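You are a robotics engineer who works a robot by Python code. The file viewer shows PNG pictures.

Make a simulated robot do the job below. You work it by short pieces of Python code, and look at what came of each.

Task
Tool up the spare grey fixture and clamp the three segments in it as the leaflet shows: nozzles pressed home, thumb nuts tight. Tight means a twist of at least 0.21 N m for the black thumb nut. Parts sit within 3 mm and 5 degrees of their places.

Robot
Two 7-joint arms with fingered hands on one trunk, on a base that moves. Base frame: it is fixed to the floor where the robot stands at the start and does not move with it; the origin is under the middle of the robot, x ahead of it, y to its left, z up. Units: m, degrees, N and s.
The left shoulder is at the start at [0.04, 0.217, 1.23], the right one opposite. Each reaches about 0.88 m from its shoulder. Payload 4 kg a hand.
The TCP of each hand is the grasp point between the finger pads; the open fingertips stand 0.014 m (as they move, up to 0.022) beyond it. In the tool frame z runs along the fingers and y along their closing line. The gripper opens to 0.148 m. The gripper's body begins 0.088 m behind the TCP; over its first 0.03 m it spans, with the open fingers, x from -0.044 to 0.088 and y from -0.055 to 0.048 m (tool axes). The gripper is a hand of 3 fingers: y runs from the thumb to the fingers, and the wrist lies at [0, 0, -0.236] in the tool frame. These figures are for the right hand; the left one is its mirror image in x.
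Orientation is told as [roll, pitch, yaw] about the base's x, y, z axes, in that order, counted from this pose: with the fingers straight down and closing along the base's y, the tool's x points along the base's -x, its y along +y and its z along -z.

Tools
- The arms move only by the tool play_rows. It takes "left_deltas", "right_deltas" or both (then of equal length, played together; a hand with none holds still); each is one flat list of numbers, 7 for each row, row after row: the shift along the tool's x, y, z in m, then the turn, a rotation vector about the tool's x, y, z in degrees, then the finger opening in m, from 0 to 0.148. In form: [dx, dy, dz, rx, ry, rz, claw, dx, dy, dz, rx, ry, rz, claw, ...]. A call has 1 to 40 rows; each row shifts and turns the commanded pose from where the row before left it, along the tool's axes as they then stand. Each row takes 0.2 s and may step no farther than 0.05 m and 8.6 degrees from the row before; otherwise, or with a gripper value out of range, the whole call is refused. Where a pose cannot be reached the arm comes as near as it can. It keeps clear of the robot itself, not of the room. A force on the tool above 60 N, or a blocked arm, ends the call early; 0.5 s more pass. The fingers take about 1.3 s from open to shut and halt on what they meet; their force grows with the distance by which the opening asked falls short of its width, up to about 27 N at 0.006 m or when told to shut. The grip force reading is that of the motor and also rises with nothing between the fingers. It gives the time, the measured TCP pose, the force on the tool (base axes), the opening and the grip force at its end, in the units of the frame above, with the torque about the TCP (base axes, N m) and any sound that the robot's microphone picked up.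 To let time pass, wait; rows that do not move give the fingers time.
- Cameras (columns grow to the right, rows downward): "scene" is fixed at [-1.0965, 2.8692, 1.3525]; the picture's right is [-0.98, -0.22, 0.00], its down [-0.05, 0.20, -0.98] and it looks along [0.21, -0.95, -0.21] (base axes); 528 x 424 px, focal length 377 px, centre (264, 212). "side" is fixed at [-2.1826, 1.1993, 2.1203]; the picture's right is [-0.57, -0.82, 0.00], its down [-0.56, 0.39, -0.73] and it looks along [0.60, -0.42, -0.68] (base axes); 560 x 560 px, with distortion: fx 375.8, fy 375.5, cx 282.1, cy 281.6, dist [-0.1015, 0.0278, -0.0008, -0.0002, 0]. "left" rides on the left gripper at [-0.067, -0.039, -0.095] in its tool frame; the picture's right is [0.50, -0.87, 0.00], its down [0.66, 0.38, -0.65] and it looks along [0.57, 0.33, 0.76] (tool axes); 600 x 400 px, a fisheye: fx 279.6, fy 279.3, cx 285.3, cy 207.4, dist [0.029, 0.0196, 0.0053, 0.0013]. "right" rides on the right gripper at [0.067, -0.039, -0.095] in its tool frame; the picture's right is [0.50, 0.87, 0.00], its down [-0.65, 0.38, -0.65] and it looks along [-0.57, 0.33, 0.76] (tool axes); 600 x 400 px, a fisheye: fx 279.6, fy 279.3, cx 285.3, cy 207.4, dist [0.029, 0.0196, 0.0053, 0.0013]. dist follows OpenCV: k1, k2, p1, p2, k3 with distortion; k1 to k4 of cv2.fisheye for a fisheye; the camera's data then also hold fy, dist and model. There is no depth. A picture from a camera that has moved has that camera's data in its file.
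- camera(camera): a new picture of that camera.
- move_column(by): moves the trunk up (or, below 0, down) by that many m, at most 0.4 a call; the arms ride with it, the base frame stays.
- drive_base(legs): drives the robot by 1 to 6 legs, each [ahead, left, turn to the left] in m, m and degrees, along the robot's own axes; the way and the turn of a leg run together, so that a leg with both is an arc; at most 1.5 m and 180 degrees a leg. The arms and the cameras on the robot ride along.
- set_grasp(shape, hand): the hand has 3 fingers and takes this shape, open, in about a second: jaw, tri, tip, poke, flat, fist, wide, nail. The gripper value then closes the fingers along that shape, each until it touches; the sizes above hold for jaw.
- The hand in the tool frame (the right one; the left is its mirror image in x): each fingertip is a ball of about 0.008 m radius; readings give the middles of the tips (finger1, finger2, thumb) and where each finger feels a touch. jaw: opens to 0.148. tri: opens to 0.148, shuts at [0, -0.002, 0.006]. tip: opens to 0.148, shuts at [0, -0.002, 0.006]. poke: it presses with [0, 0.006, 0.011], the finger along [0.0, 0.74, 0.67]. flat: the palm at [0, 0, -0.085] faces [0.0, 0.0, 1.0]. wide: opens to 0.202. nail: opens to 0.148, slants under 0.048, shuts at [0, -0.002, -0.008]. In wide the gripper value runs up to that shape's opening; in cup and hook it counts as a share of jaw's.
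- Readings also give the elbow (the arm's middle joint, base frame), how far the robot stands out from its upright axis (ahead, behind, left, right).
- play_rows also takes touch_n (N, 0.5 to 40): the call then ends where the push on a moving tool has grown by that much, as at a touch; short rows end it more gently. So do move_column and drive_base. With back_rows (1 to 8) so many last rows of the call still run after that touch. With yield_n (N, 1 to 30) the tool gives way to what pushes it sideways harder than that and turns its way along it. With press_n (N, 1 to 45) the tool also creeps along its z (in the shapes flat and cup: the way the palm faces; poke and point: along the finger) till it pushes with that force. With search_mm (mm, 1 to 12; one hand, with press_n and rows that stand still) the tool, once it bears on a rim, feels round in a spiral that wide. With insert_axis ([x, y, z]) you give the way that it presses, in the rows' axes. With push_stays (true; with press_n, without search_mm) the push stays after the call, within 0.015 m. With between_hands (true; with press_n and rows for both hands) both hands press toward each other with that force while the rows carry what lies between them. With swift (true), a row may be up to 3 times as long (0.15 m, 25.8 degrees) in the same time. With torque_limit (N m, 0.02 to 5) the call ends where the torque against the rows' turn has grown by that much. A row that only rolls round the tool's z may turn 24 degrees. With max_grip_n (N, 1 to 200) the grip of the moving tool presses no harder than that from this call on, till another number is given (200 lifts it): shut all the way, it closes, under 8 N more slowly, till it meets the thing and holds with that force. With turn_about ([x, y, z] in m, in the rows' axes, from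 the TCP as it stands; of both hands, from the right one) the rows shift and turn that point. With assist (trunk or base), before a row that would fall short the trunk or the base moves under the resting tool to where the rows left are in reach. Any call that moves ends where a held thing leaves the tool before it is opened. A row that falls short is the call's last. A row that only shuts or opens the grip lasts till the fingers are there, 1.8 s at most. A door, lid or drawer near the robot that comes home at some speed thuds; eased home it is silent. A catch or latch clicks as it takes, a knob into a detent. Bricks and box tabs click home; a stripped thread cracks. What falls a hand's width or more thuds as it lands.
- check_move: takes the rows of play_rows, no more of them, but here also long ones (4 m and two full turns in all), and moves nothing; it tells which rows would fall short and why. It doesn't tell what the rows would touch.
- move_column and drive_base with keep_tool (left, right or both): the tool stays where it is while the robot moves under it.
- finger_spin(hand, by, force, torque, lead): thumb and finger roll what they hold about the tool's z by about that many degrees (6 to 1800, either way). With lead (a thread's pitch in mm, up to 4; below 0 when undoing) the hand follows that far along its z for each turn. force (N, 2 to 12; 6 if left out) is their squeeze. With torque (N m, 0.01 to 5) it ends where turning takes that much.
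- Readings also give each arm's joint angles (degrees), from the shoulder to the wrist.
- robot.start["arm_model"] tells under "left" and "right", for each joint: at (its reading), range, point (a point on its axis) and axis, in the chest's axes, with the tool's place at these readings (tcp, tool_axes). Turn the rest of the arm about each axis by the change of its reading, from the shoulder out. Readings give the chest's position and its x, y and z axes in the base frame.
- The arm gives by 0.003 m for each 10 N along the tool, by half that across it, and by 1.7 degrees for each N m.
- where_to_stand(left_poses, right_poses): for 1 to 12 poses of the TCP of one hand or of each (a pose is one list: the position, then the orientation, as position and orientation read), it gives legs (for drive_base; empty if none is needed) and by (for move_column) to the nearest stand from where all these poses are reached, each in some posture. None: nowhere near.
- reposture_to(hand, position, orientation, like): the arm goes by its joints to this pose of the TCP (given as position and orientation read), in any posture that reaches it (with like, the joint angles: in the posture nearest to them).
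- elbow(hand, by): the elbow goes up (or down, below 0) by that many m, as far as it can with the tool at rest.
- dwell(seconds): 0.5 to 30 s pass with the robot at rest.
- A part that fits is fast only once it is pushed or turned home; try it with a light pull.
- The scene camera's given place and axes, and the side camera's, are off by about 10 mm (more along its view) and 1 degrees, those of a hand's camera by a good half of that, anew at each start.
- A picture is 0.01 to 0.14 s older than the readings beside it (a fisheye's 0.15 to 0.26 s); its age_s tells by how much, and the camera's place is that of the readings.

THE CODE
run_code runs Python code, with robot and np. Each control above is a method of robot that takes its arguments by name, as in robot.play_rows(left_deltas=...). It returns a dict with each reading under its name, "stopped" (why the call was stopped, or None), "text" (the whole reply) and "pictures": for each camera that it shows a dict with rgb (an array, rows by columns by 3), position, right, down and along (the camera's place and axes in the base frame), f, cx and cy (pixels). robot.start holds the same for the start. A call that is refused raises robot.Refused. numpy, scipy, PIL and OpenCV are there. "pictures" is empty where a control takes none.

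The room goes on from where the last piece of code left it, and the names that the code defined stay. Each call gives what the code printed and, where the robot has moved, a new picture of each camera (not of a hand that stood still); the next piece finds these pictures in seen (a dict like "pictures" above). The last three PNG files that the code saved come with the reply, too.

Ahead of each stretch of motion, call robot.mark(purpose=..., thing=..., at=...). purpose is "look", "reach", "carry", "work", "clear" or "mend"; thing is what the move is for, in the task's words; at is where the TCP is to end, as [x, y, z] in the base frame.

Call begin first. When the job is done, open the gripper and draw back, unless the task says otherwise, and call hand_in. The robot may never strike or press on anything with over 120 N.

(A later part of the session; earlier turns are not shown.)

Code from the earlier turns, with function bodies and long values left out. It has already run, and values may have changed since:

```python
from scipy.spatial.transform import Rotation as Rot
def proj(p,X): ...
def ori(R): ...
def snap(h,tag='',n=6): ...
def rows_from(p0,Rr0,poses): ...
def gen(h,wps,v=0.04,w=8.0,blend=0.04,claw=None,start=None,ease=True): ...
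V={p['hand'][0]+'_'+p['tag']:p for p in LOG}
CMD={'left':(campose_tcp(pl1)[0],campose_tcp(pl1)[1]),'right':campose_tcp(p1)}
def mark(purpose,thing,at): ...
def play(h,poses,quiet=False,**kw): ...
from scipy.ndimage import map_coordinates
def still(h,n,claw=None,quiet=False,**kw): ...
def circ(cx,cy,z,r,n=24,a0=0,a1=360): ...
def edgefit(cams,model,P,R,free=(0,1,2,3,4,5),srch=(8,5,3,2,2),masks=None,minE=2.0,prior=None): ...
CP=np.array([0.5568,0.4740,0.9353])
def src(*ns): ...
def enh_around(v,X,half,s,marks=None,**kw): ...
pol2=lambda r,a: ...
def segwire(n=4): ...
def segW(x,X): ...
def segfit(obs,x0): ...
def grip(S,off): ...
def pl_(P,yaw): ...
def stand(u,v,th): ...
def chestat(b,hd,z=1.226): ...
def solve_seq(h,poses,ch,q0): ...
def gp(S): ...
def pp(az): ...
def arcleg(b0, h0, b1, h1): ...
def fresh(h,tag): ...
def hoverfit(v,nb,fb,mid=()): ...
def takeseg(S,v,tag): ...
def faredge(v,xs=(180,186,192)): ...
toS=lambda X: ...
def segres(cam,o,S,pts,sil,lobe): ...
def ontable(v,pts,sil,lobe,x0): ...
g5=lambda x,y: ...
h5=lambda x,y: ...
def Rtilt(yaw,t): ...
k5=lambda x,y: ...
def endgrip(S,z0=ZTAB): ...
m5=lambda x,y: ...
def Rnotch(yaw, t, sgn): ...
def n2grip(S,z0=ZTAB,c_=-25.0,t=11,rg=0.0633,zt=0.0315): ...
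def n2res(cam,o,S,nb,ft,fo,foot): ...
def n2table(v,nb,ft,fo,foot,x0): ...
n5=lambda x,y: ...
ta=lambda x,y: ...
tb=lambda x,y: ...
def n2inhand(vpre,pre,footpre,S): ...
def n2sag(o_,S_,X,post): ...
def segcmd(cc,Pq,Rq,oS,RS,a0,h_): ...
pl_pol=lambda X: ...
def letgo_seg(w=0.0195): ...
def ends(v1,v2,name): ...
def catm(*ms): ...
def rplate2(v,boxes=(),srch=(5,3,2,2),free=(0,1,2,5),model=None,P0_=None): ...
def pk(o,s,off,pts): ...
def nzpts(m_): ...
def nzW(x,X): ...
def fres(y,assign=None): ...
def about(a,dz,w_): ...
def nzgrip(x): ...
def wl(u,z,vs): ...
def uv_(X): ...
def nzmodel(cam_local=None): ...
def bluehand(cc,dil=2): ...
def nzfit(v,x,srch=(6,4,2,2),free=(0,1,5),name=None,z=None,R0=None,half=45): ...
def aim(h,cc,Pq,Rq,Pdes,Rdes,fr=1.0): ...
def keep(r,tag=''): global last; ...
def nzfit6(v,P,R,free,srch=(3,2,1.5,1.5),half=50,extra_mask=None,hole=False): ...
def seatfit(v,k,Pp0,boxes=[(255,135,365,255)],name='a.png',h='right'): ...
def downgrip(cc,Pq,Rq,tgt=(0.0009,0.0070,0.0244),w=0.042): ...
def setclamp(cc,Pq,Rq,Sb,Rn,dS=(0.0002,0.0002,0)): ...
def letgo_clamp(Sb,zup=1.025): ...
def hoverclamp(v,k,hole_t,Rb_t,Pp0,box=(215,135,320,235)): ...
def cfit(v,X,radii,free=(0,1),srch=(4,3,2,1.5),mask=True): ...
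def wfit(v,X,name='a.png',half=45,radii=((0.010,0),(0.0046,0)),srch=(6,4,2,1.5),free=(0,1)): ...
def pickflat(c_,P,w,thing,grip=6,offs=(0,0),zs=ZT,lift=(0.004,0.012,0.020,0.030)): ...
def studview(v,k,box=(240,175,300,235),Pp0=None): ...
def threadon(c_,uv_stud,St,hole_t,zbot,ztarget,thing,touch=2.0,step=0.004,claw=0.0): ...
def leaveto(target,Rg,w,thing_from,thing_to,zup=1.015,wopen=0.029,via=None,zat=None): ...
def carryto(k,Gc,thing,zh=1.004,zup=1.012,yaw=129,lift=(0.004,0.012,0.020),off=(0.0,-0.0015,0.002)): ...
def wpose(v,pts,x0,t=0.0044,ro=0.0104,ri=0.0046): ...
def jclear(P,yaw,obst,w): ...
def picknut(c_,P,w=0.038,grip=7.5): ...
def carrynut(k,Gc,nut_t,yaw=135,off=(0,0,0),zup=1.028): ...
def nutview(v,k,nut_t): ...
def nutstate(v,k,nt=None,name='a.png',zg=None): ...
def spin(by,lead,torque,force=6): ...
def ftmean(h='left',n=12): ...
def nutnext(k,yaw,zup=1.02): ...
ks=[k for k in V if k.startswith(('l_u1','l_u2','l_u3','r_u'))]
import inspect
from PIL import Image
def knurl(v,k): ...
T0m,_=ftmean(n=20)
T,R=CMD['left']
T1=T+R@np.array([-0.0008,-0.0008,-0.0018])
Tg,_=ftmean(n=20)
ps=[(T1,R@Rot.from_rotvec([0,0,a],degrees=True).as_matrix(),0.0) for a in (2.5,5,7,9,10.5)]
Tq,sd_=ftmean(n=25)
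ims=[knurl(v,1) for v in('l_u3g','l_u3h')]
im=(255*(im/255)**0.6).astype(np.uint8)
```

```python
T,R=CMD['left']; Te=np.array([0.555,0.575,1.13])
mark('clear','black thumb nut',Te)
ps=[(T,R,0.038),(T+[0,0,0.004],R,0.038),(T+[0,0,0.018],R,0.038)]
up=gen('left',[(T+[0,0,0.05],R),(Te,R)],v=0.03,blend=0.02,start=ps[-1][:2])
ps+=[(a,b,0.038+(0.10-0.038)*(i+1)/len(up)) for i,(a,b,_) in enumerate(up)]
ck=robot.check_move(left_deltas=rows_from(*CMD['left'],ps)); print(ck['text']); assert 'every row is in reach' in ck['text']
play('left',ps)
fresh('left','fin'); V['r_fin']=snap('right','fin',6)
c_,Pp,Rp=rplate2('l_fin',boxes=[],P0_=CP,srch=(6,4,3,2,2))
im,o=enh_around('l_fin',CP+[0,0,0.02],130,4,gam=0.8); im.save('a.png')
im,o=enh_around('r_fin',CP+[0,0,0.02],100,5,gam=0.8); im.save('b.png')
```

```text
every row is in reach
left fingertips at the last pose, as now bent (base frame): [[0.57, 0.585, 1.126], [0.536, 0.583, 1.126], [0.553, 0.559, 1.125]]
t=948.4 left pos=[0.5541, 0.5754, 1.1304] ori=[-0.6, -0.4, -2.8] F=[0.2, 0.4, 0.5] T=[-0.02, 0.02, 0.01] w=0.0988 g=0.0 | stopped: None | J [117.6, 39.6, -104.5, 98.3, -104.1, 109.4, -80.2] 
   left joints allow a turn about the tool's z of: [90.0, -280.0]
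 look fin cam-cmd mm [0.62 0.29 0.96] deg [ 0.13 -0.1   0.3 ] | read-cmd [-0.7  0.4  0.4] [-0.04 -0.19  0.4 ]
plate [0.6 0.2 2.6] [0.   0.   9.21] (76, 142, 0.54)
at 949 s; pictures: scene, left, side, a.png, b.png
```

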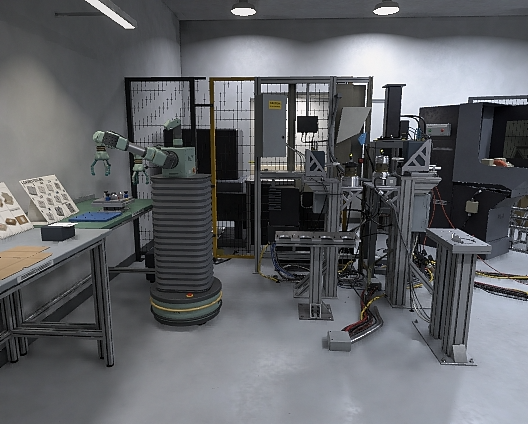

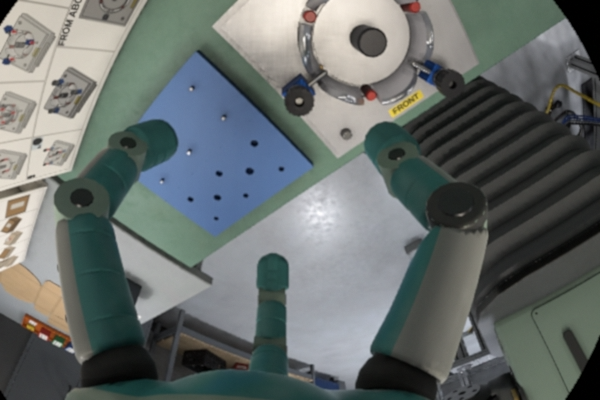

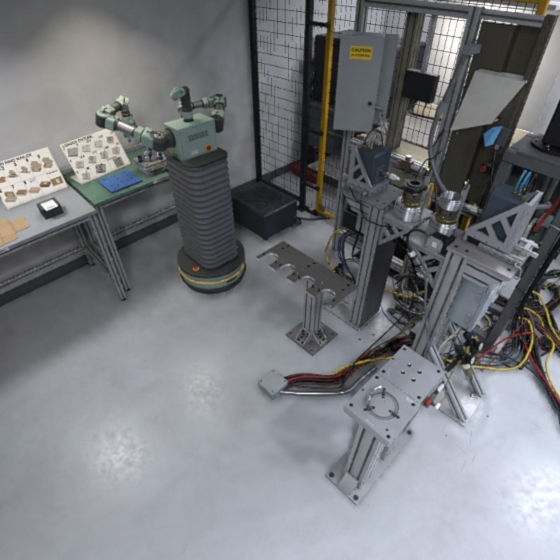

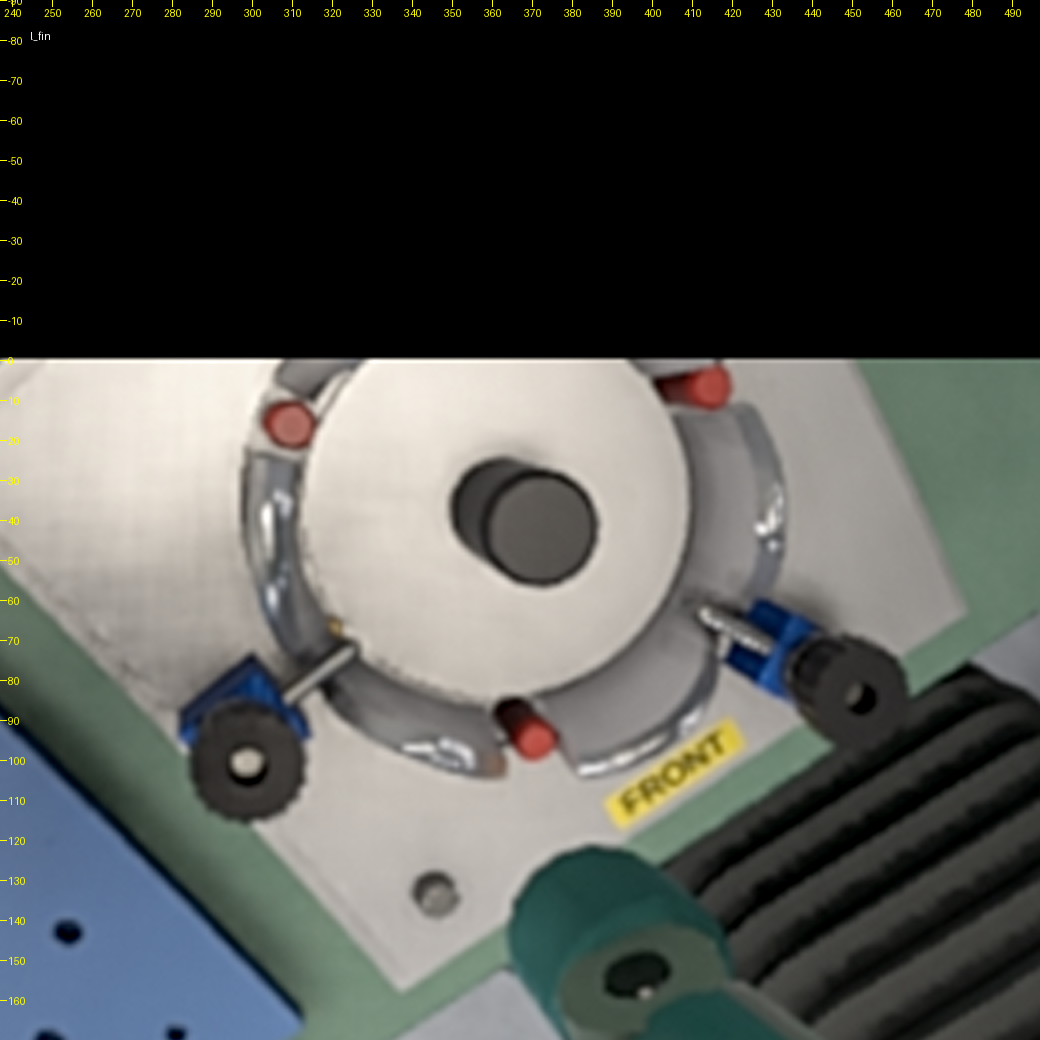

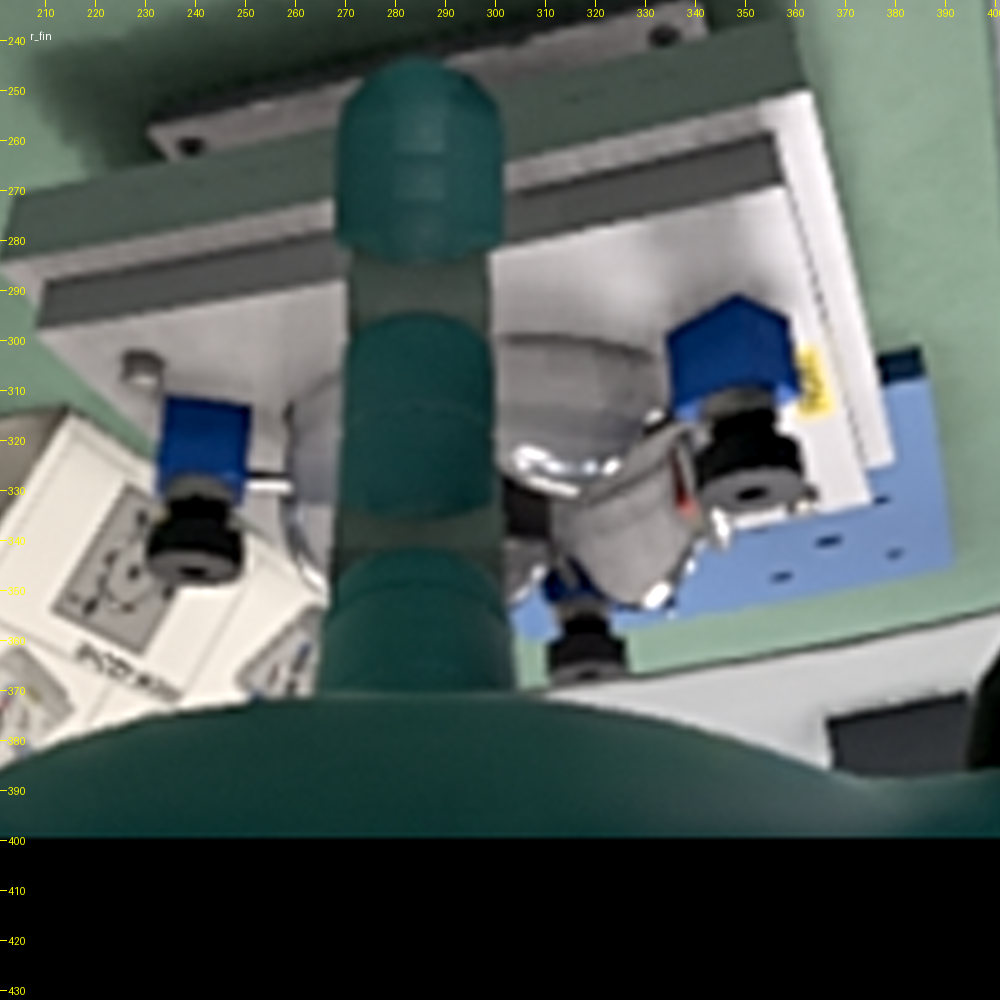

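```python
p=V['l_leaf1']; im=Image.fromarray(np.clip(p.get('f32',p['rgb']),0,255).astype(np.uint8)); im.resize((1800,1200),Image.LANCZOS).save('a.png')
```

```text
at 949 s; pictures: a.png
```

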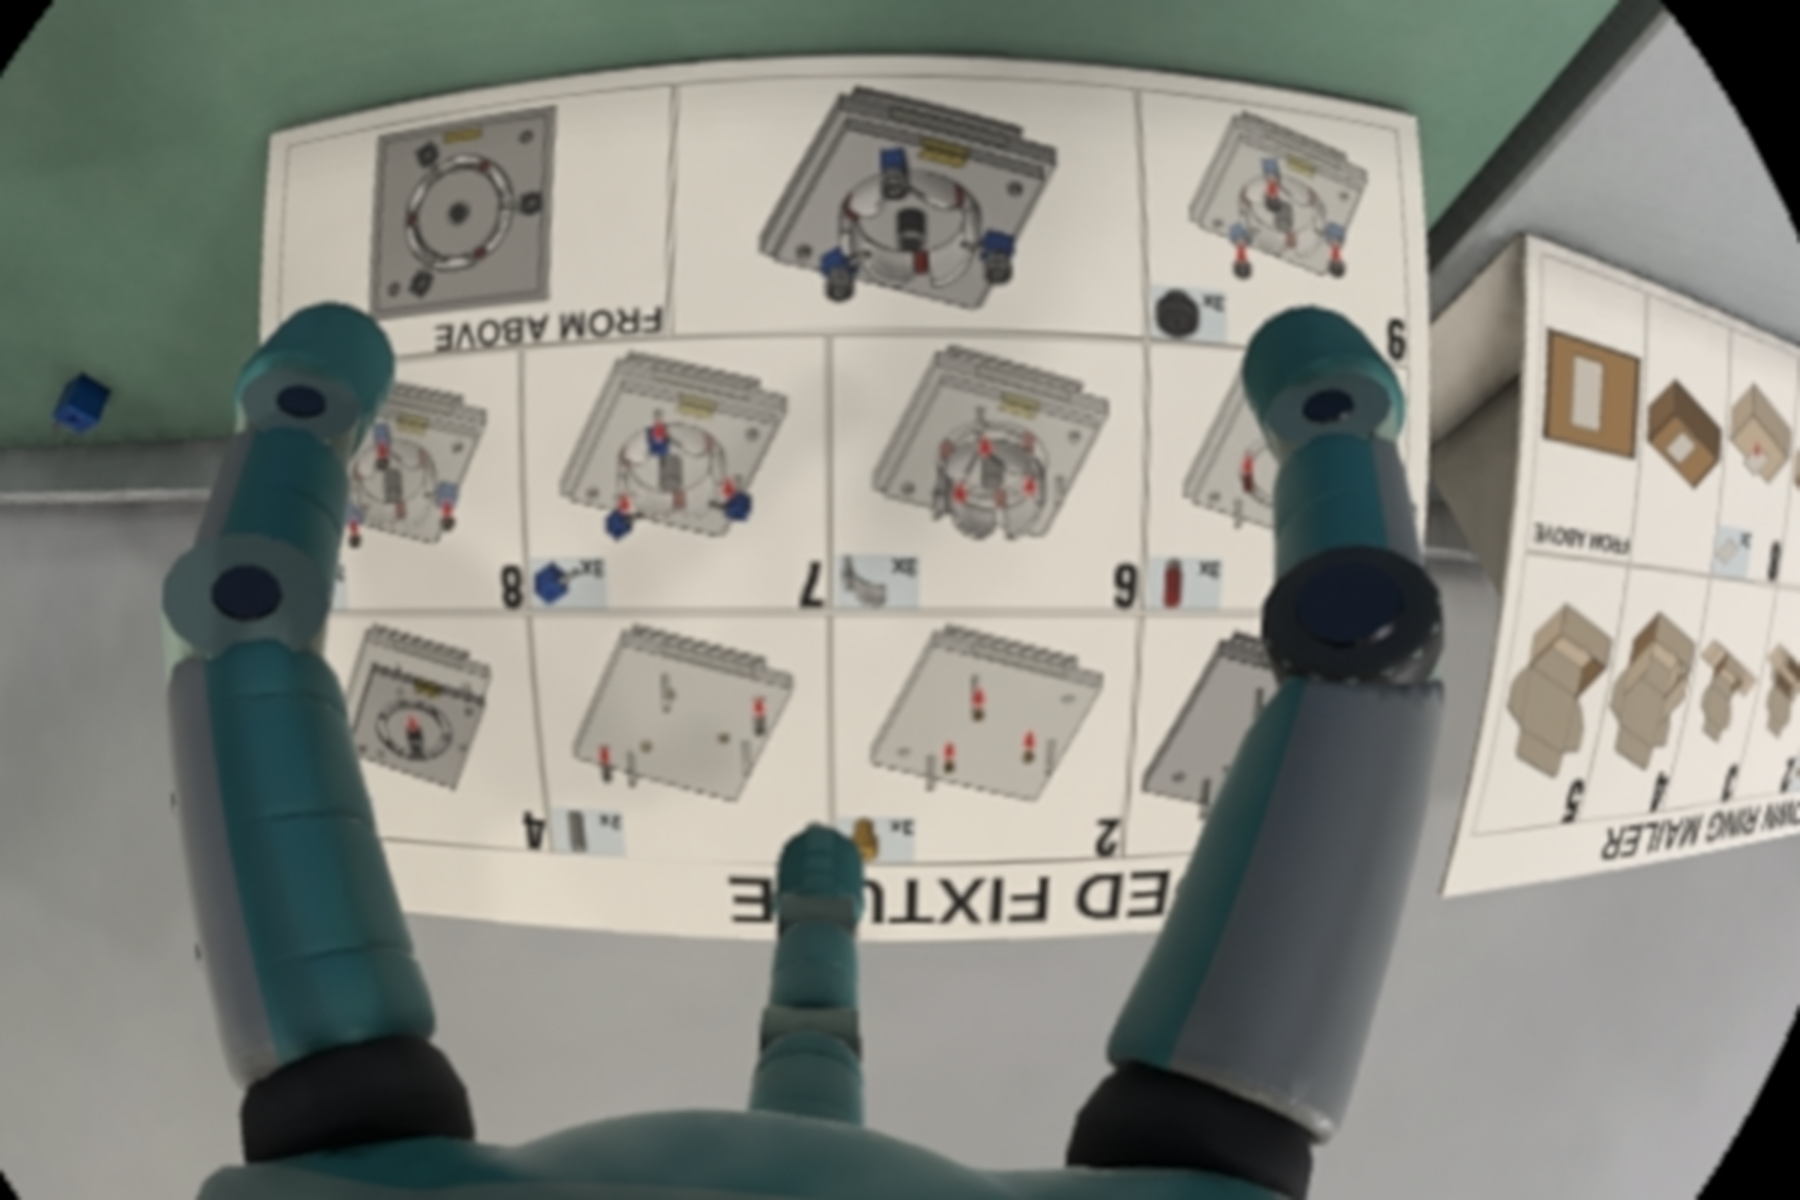

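Request:
hand_in()

```text
Handed in.
```

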